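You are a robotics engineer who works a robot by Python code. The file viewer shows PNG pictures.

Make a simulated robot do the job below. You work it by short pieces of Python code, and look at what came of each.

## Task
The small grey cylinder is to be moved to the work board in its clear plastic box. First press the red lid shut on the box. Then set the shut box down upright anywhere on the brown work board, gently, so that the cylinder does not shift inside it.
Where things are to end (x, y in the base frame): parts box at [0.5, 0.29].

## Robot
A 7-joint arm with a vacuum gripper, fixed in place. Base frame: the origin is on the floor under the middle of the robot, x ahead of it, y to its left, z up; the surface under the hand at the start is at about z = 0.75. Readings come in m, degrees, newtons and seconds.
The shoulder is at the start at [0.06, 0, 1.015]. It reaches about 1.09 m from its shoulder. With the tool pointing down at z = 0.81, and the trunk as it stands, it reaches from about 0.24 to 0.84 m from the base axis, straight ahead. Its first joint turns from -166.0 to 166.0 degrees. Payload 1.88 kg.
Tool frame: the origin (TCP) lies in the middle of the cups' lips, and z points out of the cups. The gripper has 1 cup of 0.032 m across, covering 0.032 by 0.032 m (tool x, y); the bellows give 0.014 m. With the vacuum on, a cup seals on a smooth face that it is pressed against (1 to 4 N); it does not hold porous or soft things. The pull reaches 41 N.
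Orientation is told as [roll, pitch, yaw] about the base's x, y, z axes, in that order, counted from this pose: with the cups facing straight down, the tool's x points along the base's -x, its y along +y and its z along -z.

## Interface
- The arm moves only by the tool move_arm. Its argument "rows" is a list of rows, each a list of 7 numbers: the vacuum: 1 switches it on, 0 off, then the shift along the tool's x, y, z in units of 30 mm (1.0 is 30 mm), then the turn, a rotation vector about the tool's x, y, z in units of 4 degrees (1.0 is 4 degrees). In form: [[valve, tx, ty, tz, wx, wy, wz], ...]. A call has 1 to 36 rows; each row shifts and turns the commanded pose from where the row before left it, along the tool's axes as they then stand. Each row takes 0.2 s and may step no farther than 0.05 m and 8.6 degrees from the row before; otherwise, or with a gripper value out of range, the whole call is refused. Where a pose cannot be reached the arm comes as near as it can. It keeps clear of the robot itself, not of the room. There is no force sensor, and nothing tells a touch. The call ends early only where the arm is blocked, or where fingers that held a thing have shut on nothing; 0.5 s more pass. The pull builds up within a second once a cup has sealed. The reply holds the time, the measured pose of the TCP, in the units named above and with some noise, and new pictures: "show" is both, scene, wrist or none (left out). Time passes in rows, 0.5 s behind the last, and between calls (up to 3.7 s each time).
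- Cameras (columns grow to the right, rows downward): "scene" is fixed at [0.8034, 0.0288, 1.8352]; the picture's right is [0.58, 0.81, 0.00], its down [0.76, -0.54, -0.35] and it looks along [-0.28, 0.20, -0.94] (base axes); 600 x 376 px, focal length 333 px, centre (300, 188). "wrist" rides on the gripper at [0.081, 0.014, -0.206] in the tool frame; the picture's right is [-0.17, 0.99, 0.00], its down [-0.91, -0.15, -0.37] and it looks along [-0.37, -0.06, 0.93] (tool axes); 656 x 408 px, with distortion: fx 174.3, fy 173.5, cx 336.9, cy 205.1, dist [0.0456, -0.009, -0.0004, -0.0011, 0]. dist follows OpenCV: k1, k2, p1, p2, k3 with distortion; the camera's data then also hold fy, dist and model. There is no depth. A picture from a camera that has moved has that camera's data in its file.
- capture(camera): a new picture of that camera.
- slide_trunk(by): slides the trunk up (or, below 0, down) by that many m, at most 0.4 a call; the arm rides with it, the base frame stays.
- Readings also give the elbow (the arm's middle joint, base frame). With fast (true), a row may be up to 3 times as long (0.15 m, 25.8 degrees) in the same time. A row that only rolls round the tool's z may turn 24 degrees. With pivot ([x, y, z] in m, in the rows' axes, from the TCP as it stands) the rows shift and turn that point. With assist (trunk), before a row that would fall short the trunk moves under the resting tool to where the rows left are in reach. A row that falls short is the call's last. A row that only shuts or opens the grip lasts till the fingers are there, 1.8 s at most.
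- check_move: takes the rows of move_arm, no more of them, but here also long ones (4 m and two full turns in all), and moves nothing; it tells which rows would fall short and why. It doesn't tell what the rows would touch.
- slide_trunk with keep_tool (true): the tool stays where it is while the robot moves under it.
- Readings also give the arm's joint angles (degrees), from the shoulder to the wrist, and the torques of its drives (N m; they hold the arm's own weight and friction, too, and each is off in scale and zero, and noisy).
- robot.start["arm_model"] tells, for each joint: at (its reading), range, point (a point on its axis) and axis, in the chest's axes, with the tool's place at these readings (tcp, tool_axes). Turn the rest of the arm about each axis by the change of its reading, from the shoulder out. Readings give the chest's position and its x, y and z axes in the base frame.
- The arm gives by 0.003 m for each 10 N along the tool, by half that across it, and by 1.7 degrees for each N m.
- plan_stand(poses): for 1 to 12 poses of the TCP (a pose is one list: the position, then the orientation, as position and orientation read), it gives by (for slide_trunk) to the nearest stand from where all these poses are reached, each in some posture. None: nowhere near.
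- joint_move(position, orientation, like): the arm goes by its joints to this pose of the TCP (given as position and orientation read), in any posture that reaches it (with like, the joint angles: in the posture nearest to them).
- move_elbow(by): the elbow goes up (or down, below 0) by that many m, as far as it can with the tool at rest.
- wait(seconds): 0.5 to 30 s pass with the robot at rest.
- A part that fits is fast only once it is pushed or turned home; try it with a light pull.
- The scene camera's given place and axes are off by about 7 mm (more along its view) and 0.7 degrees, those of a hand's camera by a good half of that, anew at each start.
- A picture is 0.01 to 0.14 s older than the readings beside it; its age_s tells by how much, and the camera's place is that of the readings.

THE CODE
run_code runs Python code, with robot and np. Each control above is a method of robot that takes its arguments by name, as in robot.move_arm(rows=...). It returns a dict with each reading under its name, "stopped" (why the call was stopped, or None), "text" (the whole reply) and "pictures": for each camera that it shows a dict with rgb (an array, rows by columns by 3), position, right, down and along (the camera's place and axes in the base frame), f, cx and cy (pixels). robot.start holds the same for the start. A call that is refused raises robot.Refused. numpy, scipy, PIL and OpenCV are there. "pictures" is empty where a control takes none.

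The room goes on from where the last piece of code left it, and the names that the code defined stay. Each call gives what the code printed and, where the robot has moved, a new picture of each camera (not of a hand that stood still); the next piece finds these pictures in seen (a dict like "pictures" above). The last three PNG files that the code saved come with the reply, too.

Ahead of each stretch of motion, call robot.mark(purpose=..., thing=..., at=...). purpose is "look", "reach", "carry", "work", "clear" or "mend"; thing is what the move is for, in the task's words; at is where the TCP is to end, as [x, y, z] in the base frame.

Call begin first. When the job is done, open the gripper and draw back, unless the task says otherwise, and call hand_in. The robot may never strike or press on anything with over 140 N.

Request:
begin()

```text
The code runs in /workdir/runs/start0.
time: 0.0
position: [0.2037, 0.4329, 1.09]
orientation: [0.1, 0.0, -0.1]
joint angles: [-71.6, 6.7, -4.4, 95.3, -30.3, 99.0, 41.2]
joint torques: [0.3, -13.36, -12.18, -9.21, 0.05, 0.02, -0.06]
elbow: [0.0825, 0.0663, 1.4083]
trunk travel left (down, up): [-0.458, 0.132]
chest position: [-0.0003, 0.0009, 1.0149]
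chest axes: [[1.0, 0.0004, 0.0002], [-0.0004, 1.0, -0.001], [-0.0002, 0.001, 1.0]]
at 0 s; pictures: scene, wrist
```

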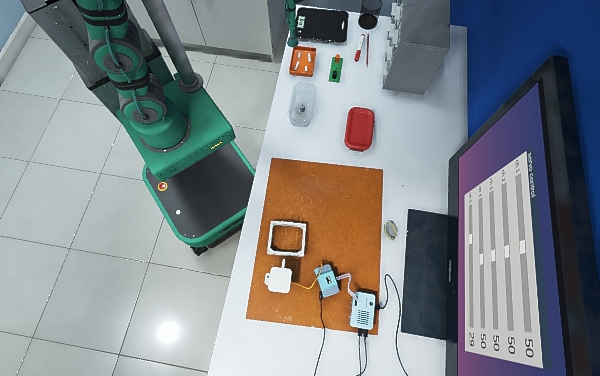

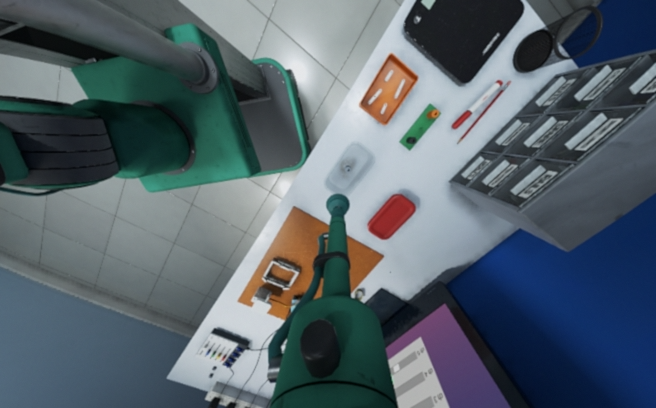

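```python
from PIL import Image
import cv2
S=robot.start
print({k:v for k,v in S.items() if k not in('pictures','text')})
for n,p in S['pictures'].items():
    print(n,{k:v for k,v in p.items() if k!='rgb'})
def crop(p,box,sc,name):
    im=Image.fromarray(np.asarray(p['rgb']).astype('uint8')).crop(box)
    im=im.resize((im.width*sc,im.height*sc),Image.BICUBIC); im.save(name)
crop(S['pictures']['scene'],(270,60,400,180),8,'a.png')
crop(S['pictures']['wrist'],(300,120,440,260),7,'b.png')
crop(S['pictures']['scene'],(230,140,420,350),5,'c.png')
```

```text
{'stopped': None, 'time': 0.0, 'position': [0.2037, 0.4329, 1.09], 'orientation': [0.1, 0.0, -0.1], 'joint angles': [-71.6, 6.7, -4.4, 95.3, -30.3, 99.0, 41.2], 'joint torques': [0.3, -13.36, -12.18, -9.21, 0.05, 0.02, -0.06], 'elbow': [0.0825, 0.0663, 1.4083], 'trunk travel left (down, up)': [-0.458, 0.132], 'chest position': [-0.0003, 0.0009, 1.0149], 'chest axes': [[1.0, 0.0004, 0.0002], [-0.0004, 1.0, -0.001], [-0.0002, 0.001, 1.0]], 'arm_model': {'at': [-71.55, 6.71, -4.41, 95.3, -30.33, 99.03, 41.2], 'range': [[-164.0, 164.0], [-84.0, 118.0], [-26.0, 95.0], [2.0, 147.0], [-164.0, 164.0], [-164.0, 164.0], [-172.0, 172.0]], 'point': [[0.0602, -0.0008, -0.1724], [0.0602, -0.001, 0.0006], [0.0676, 0.0208, 0.1975], [0.0826, 0.0655, 0.3941], [0.1226, 0.1856, 0.4172], [0.2042, 0.4302, 0.3831], [0.2042, 0.4303, 0.3131]], 'axis': [[-0.0002, 0.001, -1.0], [-0.9486, 0.3164, 0.0005], [-0.9486, 0.3164, 0.0005], [-0.9486, 0.3164, 0.0005], [0.3136, 0.9404, -0.1312], [-0.5705, 0.6525, -0.4988], [-0.0006, 0.0016, -1.0]], 'slides': [False, False, False, False, False, False, False], 'tcp': [0.204, 0.4307, 0.0771], 'tool_axes': [[-1.0, 0.0003, 0.0006], [0.0003, 1.0, 0.0016], [-0.0006, 0.0016, -1.0]]}}
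scene {'position': array([0.8034, 0.0288, 1.8352]), 'right': array([0.5799, 0.8147, 0.    ]), 'down': array([ 0.7635, -0.5435, -0.3487]), 'along': array([-0.2841,  0.2022, -0.9372]), 'f': 333.0, 'cx': 300.0, 'cy': 188.0, 'age_s': 0.034}
wrist {'position': array([0.1217, 0.4461, 1.2961]), 'right': array([ 1.660e-01,  9.861e-01, -5.000e-04]), 'down': array([ 0.9147, -0.1537,  0.3739]), 'along': array([ 0.3686, -0.0625, -0.9274]), 'f': 174.3, 'cx': 336.9, 'cy': 205.1, 'fy': 173.5, 'dist': array([ 0.0456, -0.009 , -0.0004, -0.0011,  0.    ]), 'model': 'radial', 'age_s': 0.027}
at 0 s; pictures: a.png, b.png, c.png
```

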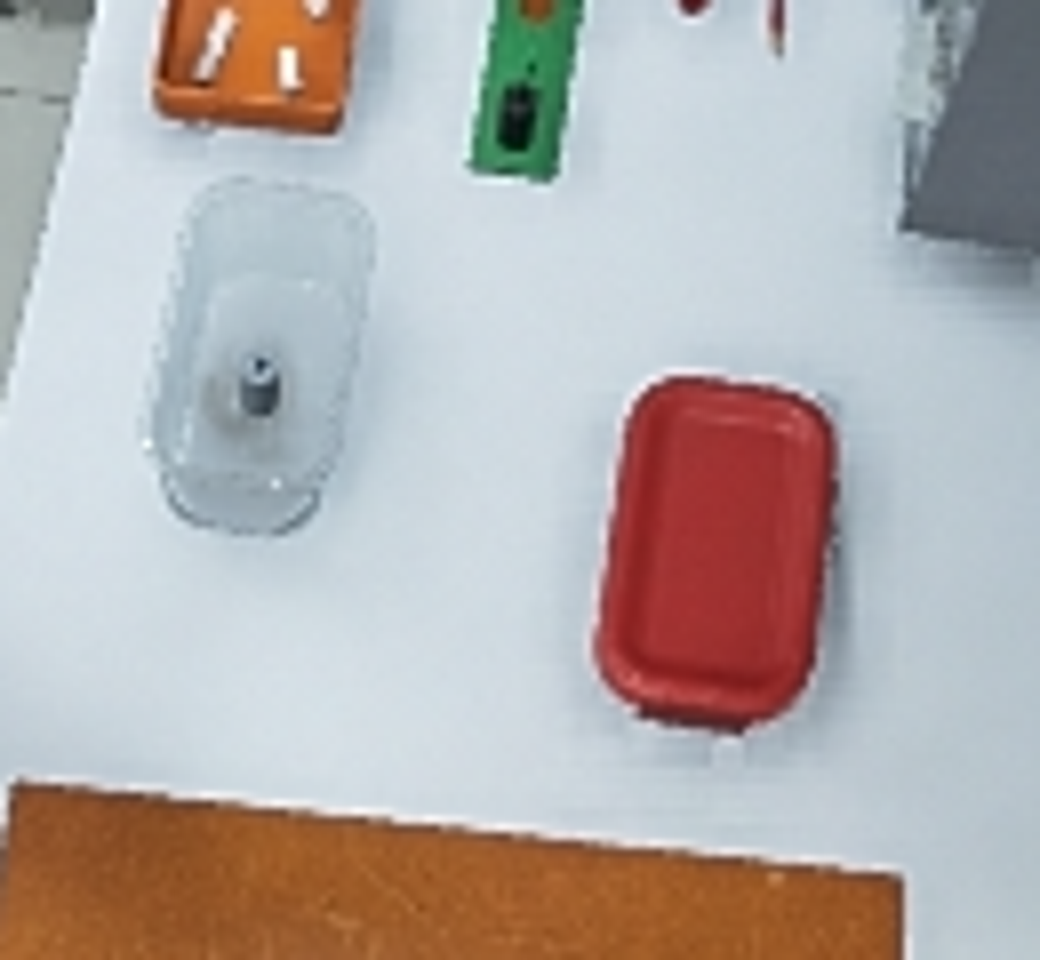

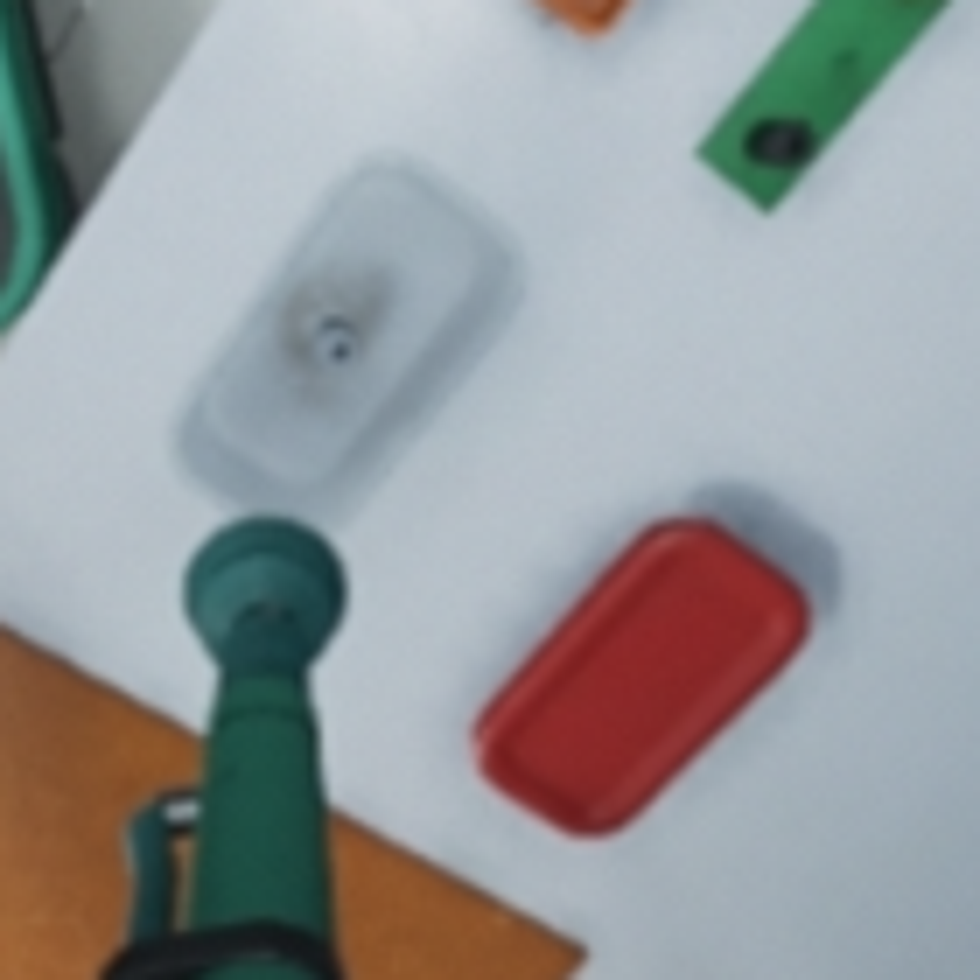

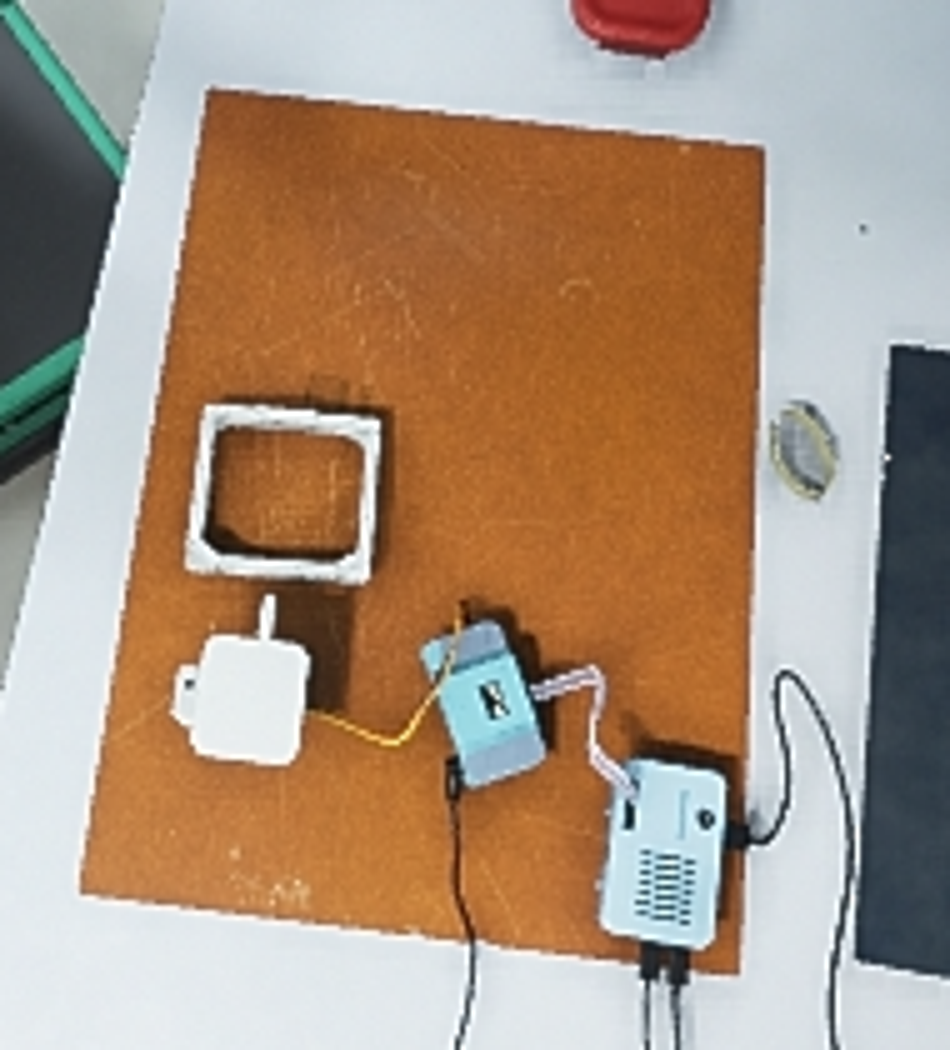

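```python
from scipy.spatial.transform import Rotation as Rot
from scipy.optimize import least_squares
np.set_printoptions(precision=4,suppress=True,linewidth=150)
def avg(cam,n=8):
    ps=[];rs=[]
    for i in range(n):
        r=robot.capture(camera=cam); ps.append(r['pictures'][cam]); rs.append(r)
    p=dict(ps[-1]); p['rgb']=np.mean([np.asarray(q['rgb'],float) for q in ps],0)
    for k in('position','right','down','along'): p[k]=np.mean([q[k] for q in ps],0)
    p['raw']=ps
    try:
        p['tcp']=np.mean([r['position'] for r in rs],0); p['ori']=np.mean([r['orientation'] for r in rs],0)
    except Exception as e: pass
    return p
def K(p): return np.array([[p['f'],0,p['cx']],[0,p.get('fy',p['f']),p['cy']],[0,0,1.]])
def D(p): return np.array(p.get('dist',np.zeros(5)),float)
def RC(p):
    M=np.array([p['right'],p['down'],p['along']],float); u,s,v=np.linalg.svd(M); return u@v
def ray(p,uv):
    uv=np.array(uv,float).reshape(-1,1,2)
    n=cv2.undistortPointsIter(uv,K(p),D(p),None,None,(3,50,1e-9)).reshape(-1,2)
    d=np.c_[n,np.ones(len(n))]@RC(p); return d/np.linalg.norm(d,axis=1)[:,None]
def onz(p,uv,z):
    d=ray(p,uv); t=(z-p['position'][2])/d[:,2]; return p['position']+d*t[:,None]
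def proj(p,X):
    X=np.array(X,float).reshape(-1,3); c=(X-p['position'])@RC(p).T
    return cv2.projectPoints(c,np.zeros(3),np.zeros(3),K(p),D(p))[0].reshape(-1,2)
def tri(obs):
    A=np.zeros((3,3));b=np.zeros(3)
    for p,uv in obs:
        d=ray(p,uv)[0];M=np.eye(3)-np.outer(d,d);A+=M;b+=M@p['position']
    X=np.linalg.solve(A,b); return X,[ (proj(p,X)[0]-uv).round(1) for p,uv in obs]
s0=avg('scene',12); w0=avg('wrist',12)
print(robot.capture(camera='wrist')['text'])
print(w0['position'],w0['right'],w0['along'],[q['position'] for q in w0['raw']][:4])
def crop(p,box,sc,name,gain=None):
    a=np.asarray(p['rgb'],np.float32)[box[1]:box[3],box[0]:box[2]]
    a=cv2.resize(a,None,fx=sc,fy=sc,interpolation=cv2.INTER_CUBIC)
    if gain: a=(a-gain[0])*255/(gain[1]-gain[0])
    a=np.clip(a,0,255).astype('uint8')
    if name: Image.fromarray(a).save(name)
    return a
crop(s0,(280,75,330,135),16,'a.png',(100,240))
crop(w0,(315,135,385,205),14,'b.png',(100,220))
crop(s0,(335,100,385,160),16,'c.png')
```

```text
taken
[0.1217 0.4461 1.2961] [ 0.166   0.9861 -0.0005] [ 0.3686 -0.0625 -0.9274] [array([0.1217, 0.4461, 1.2961]), array([0.1217, 0.4461, 1.2961]), array([0.1217, 0.4461, 1.2961]), array([0.1217, 0.4461, 1.2961])]
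at 0 s; pictures: a.png, b.png, c.png
```

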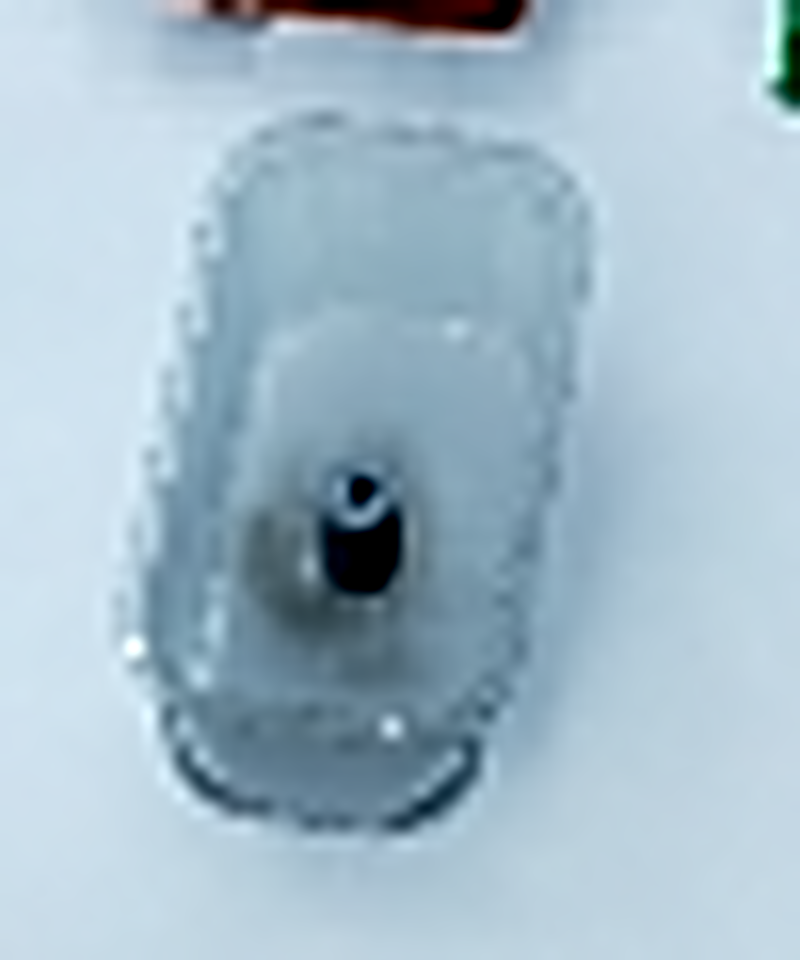

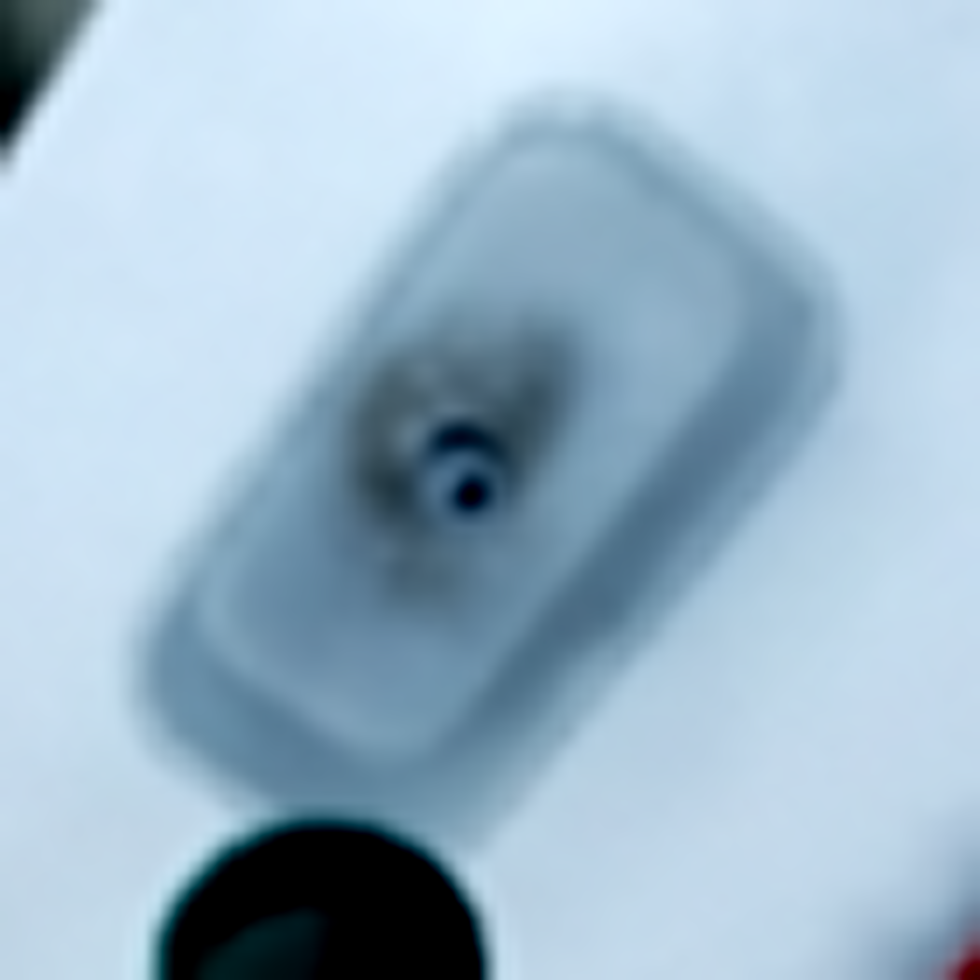

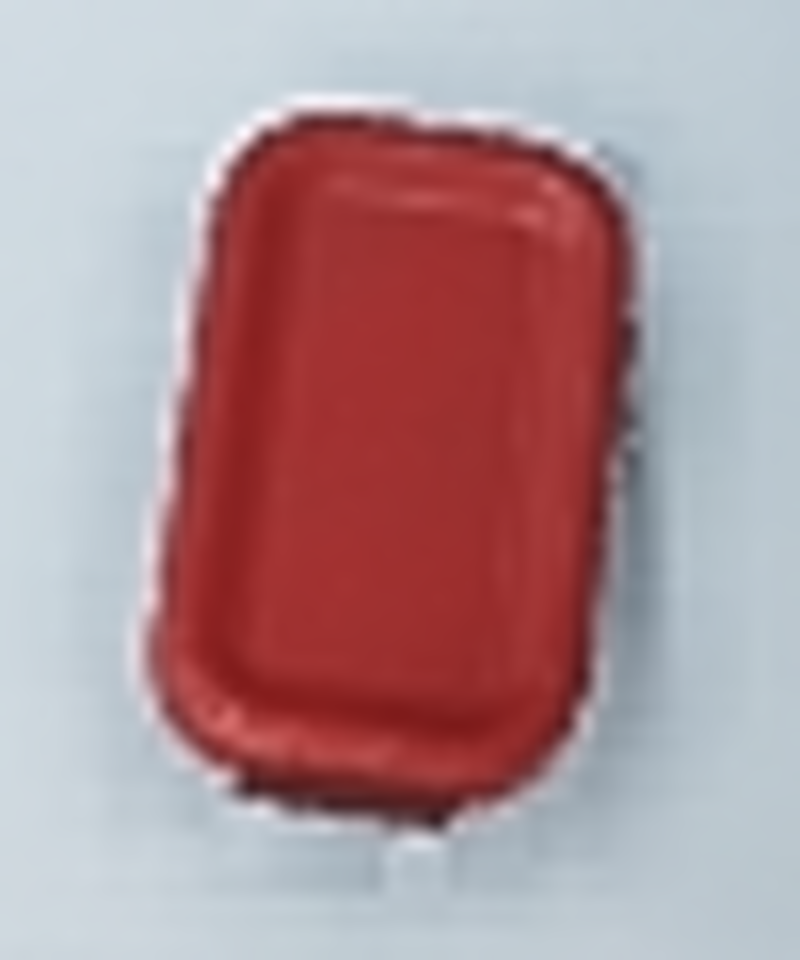

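```python
def cu(box,sc,X,Y): return np.array([box[0]+(X+.5)/sc-.5, box[1]+(Y+.5)/sc-.5])
sb=(270,60);wb=(300,120)
print('cyl top',tri([(s0,cu((280,75),16,360,488)),(w0,cu((315,135),14,470,492))]))
print('board corner',tri([(s0,cu(sb,8,903,877)),(w0,cu(wb,7,590,955))]))
print('green c1',tri([(s0,cu(sb,8,468,172)),(w0,cu(wb,7,695,152))]))
print('green c2',tri([(s0,cu(sb,8,553,183)),(w0,cu(wb,7,768,215))]))
print('lid c',tri([(s0,cu(sb,8,716,548)),(w0,cu(wb,7,642,680))]))
print('box rim c',tri([(s0,cu((280,75),16,360,425)),(w0,cu((315,135),14,487,500))]))
print('box bottom c',tri([(s0,cu((280,75),16,365,570)),(w0,cu((315,135),14,472,455))]))
cb=(230,140)
print(onz(s0,[cu(cb,5,208,90),cu(cb,5,765,148),cu(cb,5,738,975),cu(cb,5,80,892)],.753))
print(proj(s0,[[.5,.29,.753]]))
crop(w0,(220,0,540,330),3,'a.png')
crop(s0,(240,0,440,200),5,'b.png')
crop(w0,(355,180,430,250),13,'c.png',(0,200))
```

```text
cyl top (array([0.2194, 0.4589, 0.7775]), [array([ 1.1, -0.2]), array([-1.4, -0.4])])
board corner (array([0.5841, 0.5509, 0.7379]), [array([ 0.6, -0.3]), array([-0.6, -0.2])])
green c1 (array([0.1696, 0.6195, 0.746 ]), [array([ 0.6, -0.3]), array([-0.9, -0.1])])
green c2 (array([0.2002, 0.6486, 0.7481]), [array([ 0.6, -0.3]), array([-0.9, -0.1])])
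lid c (array([0.4095, 0.583 , 0.7531]), [array([ 0.9, -0.5]), array([-1.1, -0.3])])
box rim c (array([0.2173, 0.4609, 0.7985]), [array([ 1.3, -0.3]), array([-1.6, -0.5])])
box bottom c (array([0.2184, 0.4616, 0.7402]), [array([ 1.1, -0.2]), array([-1.3, -0.4])])
[[ 0.3206  0.2456  0.753 ]
 [ 0.5871  0.5418  0.753 ]
 [ 0.9884  0.1794  0.753 ]
 [ 0.722  -0.1154  0.753 ]]
[[310.6452 189.0852]]
at 0 s; pictures: a.png, b.png, c.png
```

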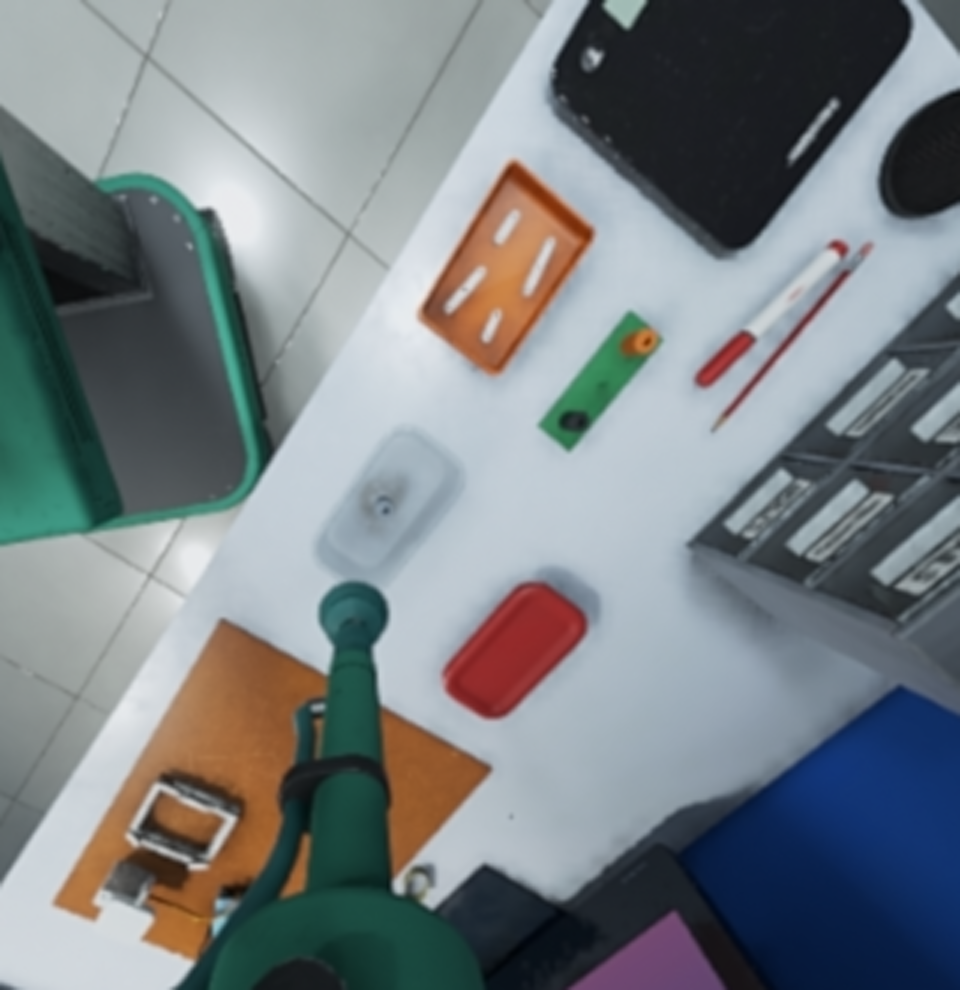

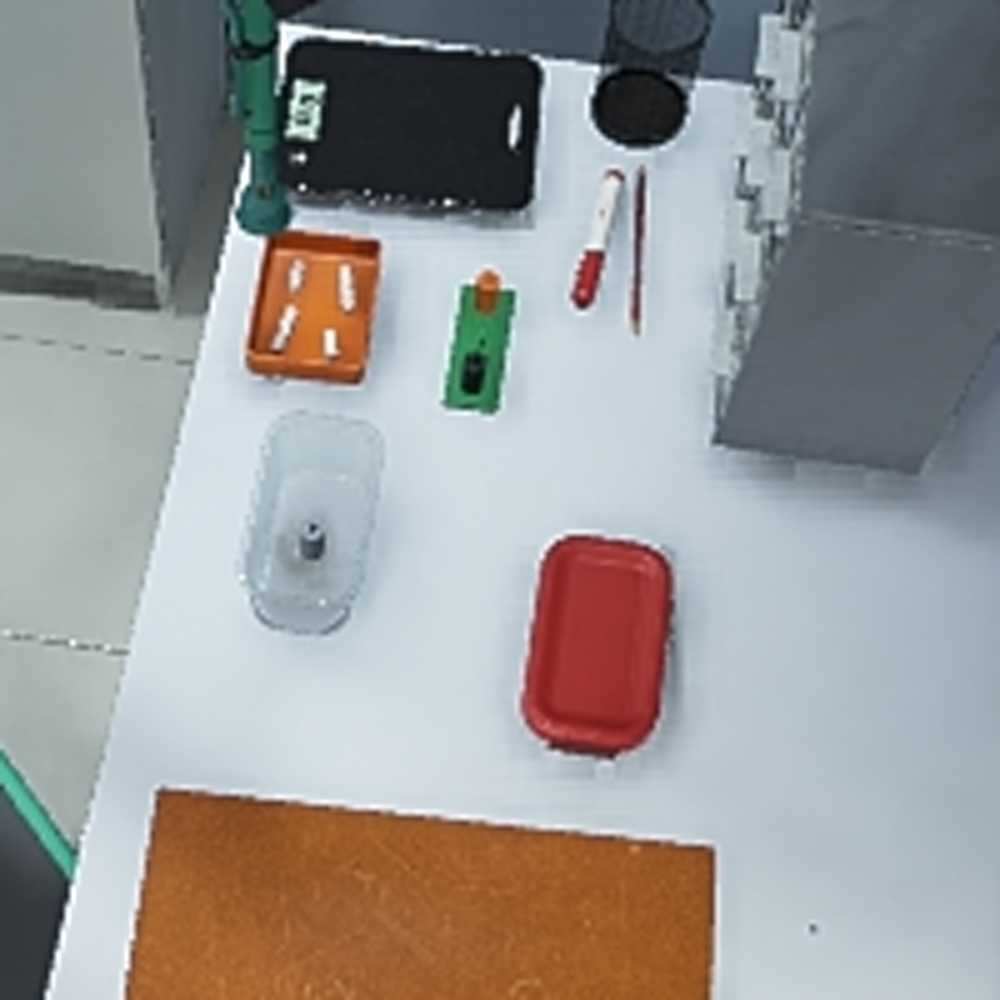

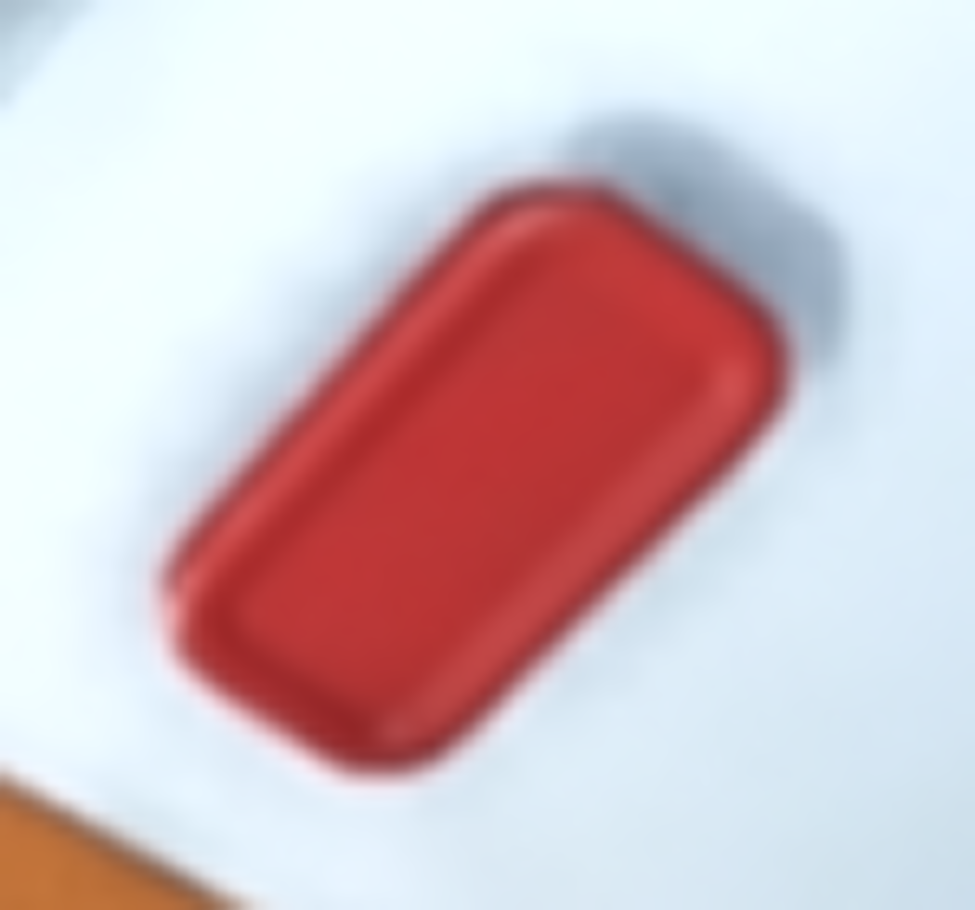

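```python
R0=np.diag([-1.,1,-1])
def Rof(o): return Rot.from_euler('xyz',o,degrees=True).as_matrix()@R0
cmd={'p':np.array(S['position'],float),'R':Rof([0,0,0])}
def rows_for(poses,valve,start=None):
    st=start or cmd; p=st['p'].copy();R=st['R'].copy();rows=[]
    for i,(q,Q) in enumerate(poses):
        v=valve[i] if hasattr(valve,'__len__') else valve
        t=R.T@(q-p)/.03; w=np.degrees(Rot.from_matrix(R.T@Q).as_rotvec())/4
        rows.append([v,*map(float,t),*map(float,w)]); p=q;R=Q
    return rows
def mj(n): 
    t=np.arange(1,n+1)/n; return 10*t**3-15*t**4+6*t**5
def cs(n):
    t=np.arange(1,n+1)/n; return .5-.5*np.cos(np.pi*t)
def line(q,o,n,prof=cs,start=None):
    st=start or cmd; q=np.array(q,float); rv=Rot.from_matrix(Rof(o)@st['R'].T).as_rotvec()
    return [(st['p']+(q-st['p'])*s, Rot.from_rotvec(rv*s).as_matrix()@st['R']) for s in prof(n)]
log=[]
def go(poses,valve):
    r=robot.move_arm(rows=rows_for(poses,valve))
    cmd['p'],cmd['R']=poses[-1][0].copy(),poses[-1][1].copy()
    log.append((cmd['p'].copy(),cmd['R'].copy(),r)); print('cmd',cmd['p']);print(r['text'],'| stopped:',r['stopped']); return r
# outlines
def redmask(p):
    a=np.asarray(p['rgb'],float); return (a[...,0]-a[...,1])
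for p,box in((s0,(335,100,385,160)),(w0,(355,180,430,245))):
    m=redmask(p)[box[1]:box[3],box[0]:box[2]].astype('float32'); m=cv2.resize(m,None,fx=8,fy=8,interpolation=cv2.INTER_CUBIC)
    c=max(cv2.findContours((m>45).astype('uint8'),0,1)[0],key=len)[:,0]
    uv=np.array([cu(box,8,*x) for x in c]); P=onz(p,uv,.76)
    print(cv2.minAreaRect((P[:,:2]*1000).astype('float32')))
print('cabinet',onz(s0,[(383,88),(424,94),(392,20)],.75))
print(robot.check_move(rows=rows_for(line([.41,.583,.76],[0,0,48],1)+[(np.array([.218,.461,.85]),Rof([0,0,48])),(np.array([.218,.461,.78]),Rof([0,0,48])),(np.array([.5,.29,.80]),Rof([0,0,48]))],0))['text'])
```

```text
((411.44830322265625, 575.6808471679688), (99.04228210449219, 180.216552734375), 44.64723205566406)
((410.037841796875, 580.3123168945312), (101.73734283447266, 167.74249267578125), 44.50592041015625)
cabinet [[0.3226 0.7698 0.75  ]
 [0.4364 0.8814 0.75  ]
 [0.0777 1.0287 0.75  ]]
every row is in reach
at 0 s; pictures: scene, wrist
```

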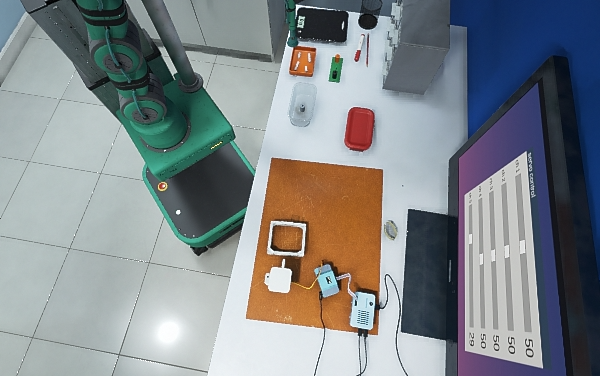

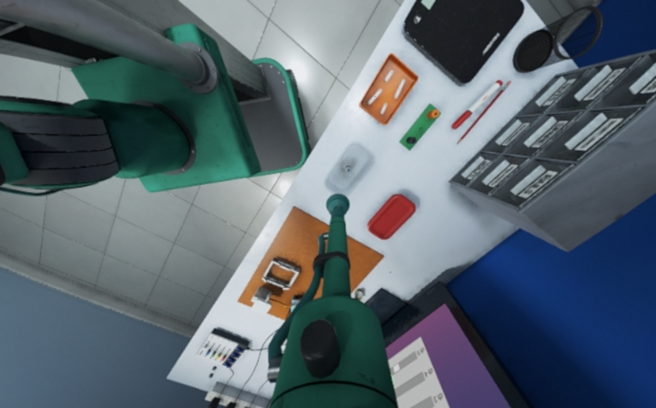

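```python
robot.mark(purpose='reach',thing='red lid',at=[.41,.58,.76])
r=go(line([.335,.526,.915],[0,0,29],10),0)
s1=avg('scene',10); w1=avg('wrist',10)
print({k:v for k,v in w1.items() if k not in('rgb','raw')})
crop(w1,(200,40,480,320),4,'a.png')
crop(s1,(240,0,440,200),5,'b.png')
```

```text
cmd [0.335 0.526 0.915]
time: 3.1
position: [0.3324, 0.5234, 0.9175]
orientation: [0.1, 0.0, 29.0]
joint angles: [-62.4, 27.5, 2.2, 84.2, -22.0, 78.0, 11.3]
joint torques: [-0.07, -21.89, -15.22, -8.63, 0.02, -0.1, -0.04]
elbow: [0.1628, 0.1969, 1.3414]
joints allow a turn about the tool's z of: [160.0, -180.0]
trunk travel left (down, up): [-0.458, 0.132]
chest position: [-0.0, 0.0012, 1.0149]
chest axes: [[1.0, 0.0, -0.0001], [0.0, 1.0, -0.0013], [0.0001, 0.0013, 1.0]] | stopped: None
{'position': array([0.2553, 0.4979, 1.1236]), 'right': array([-0.3331,  0.9429,  0.0007]), 'down': array([0.8746, 0.3087, 0.3739]), 'along': array([ 0.3523,  0.125 , -0.9275]), 'f': 174.3, 'cx': 336.9, 'cy': 205.1, 'fy': 173.5, 'dist': array([ 0.0456, -0.009 , -0.0004, -0.0011,  0.    ]), 'model': 'radial', 'age_s': 0.022}
at 3 s; pictures: scene, wrist, a.png, b.png
```

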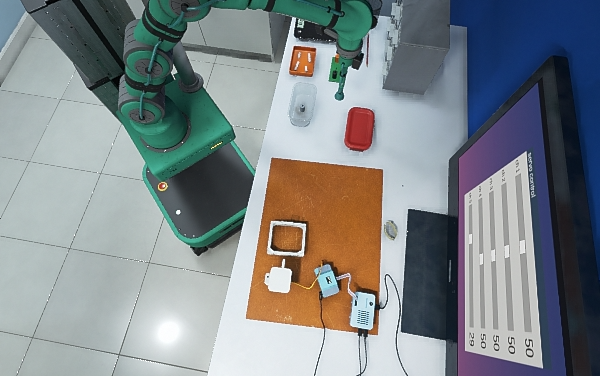

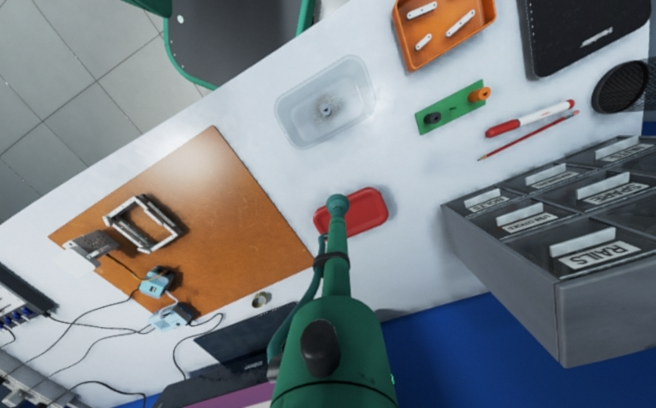

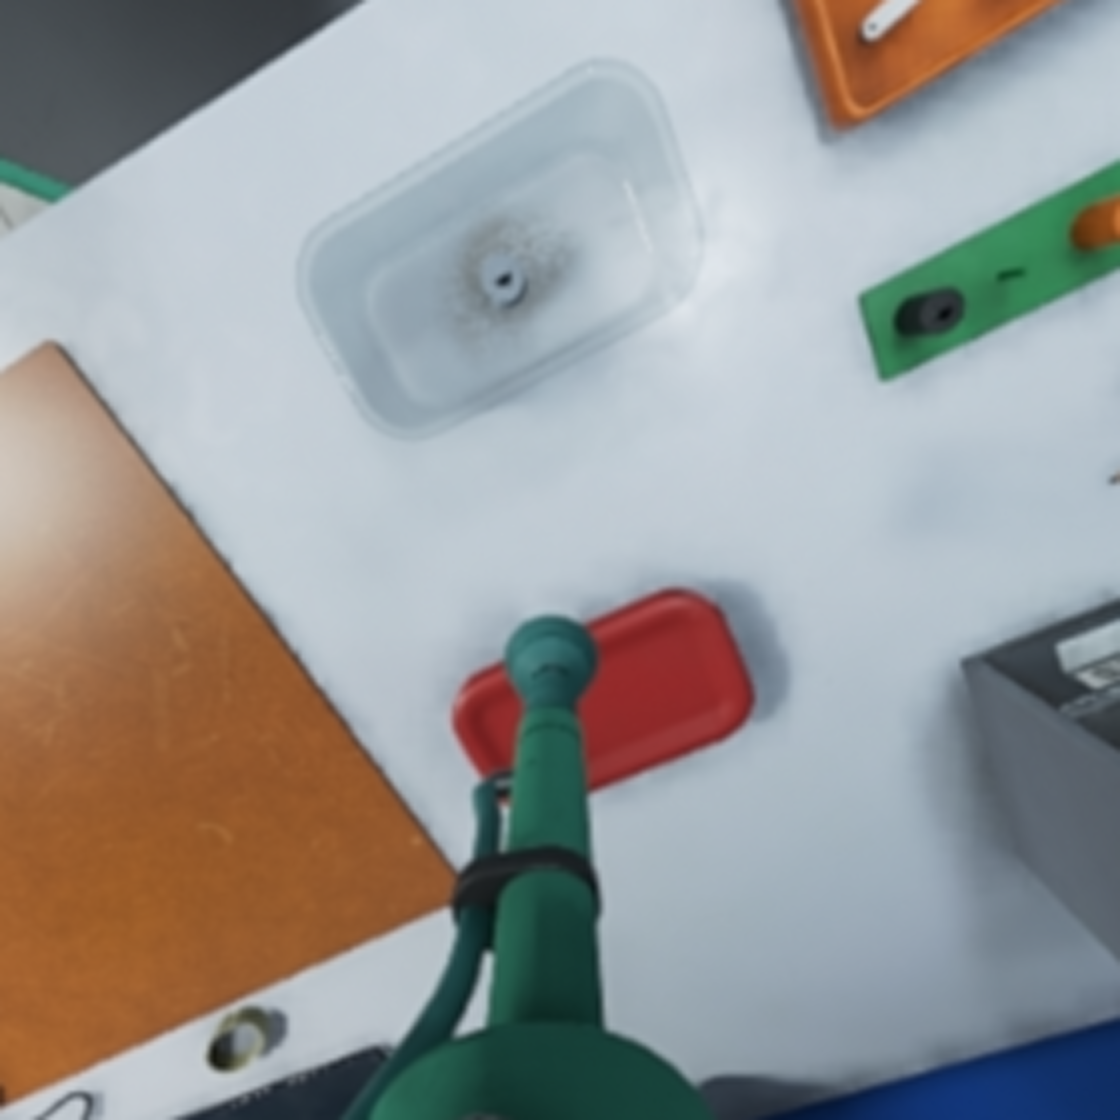

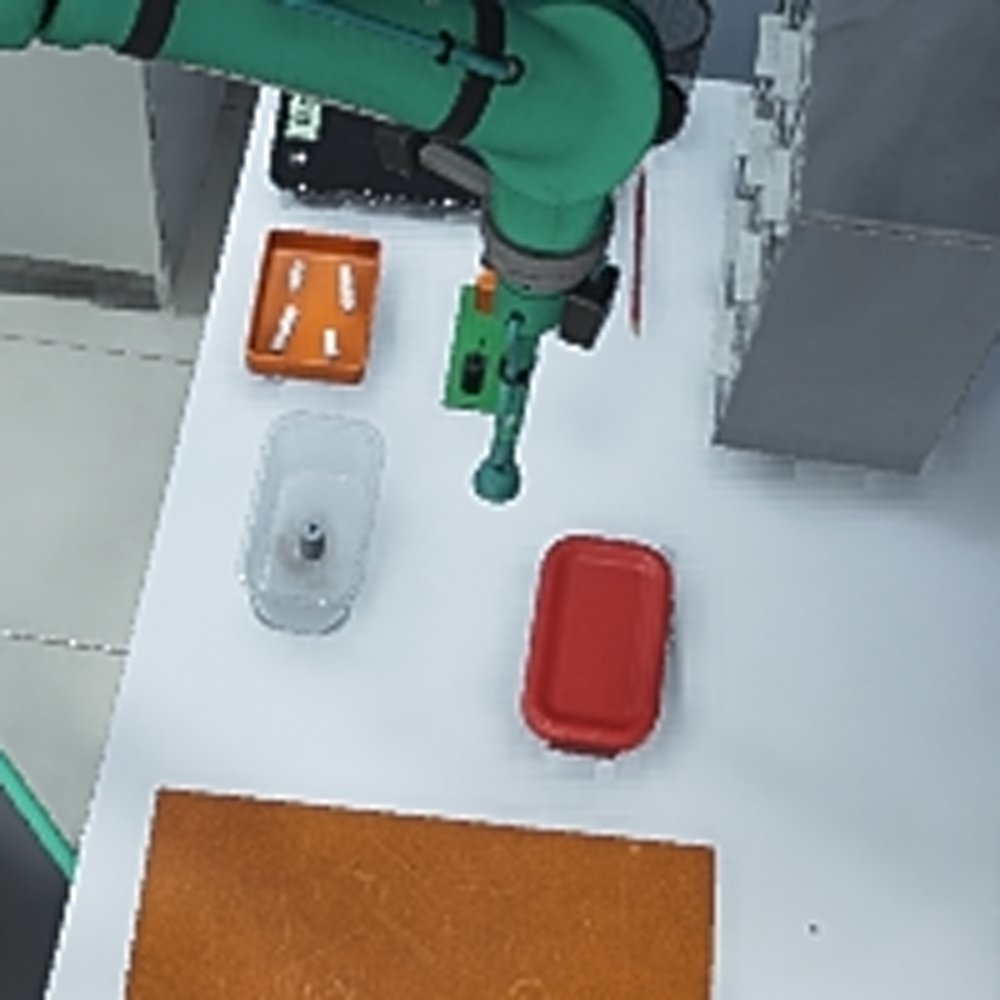

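```python
print({k:v for k,v in seen['wrist'].items() if k not in('rgb','raw')})
w1b=avg('wrist',10); print(w1b['position'],w1b['right'],w1b['along'])
g=lambda p: cv2.cvtColor(np.asarray(p['rgb'],np.float32),cv2.COLOR_RGB2GRAY)
print(cv2.phaseCorrelate(g(w1)[0:190,200:520].astype(float),g(w1b)[0:190,200:520].astype(float)))
print(np.abs(g(w1)-g(w1b)).max())
print(robot.capture(camera='wrist').keys())
crop(w1b,(380,0,656,230),4,'a.png')
crop(w0,(340,0,600,220),4,'b.png')
crop(w1b,(30,100,330,360),4,'c.png')
```

```text
{'position': array([0.2553, 0.4979, 1.1236]), 'right': array([-0.3331,  0.9429,  0.0007]), 'down': array([0.8746, 0.3087, 0.3739]), 'along': array([ 0.3523,  0.125 , -0.9275]), 'f': 174.3, 'cx': 336.9, 'cy': 205.1, 'fy': 173.5, 'dist': array([ 0.0456, -0.009 , -0.0004, -0.0011,  0.    ]), 'model': 'radial', 'age_s': 0.022}
[0.2553 0.4979 1.1236] [-0.3331  0.9429  0.0007] [ 0.3523  0.125  -0.9275]
((0.003540629097500414, -0.0013695703524660985), 0.9992291246110343)
1.8304901
dict_keys(['stopped', 'text', 'taken', 'pictures'])
at 3 s; pictures: a.png, b.png, c.png
```

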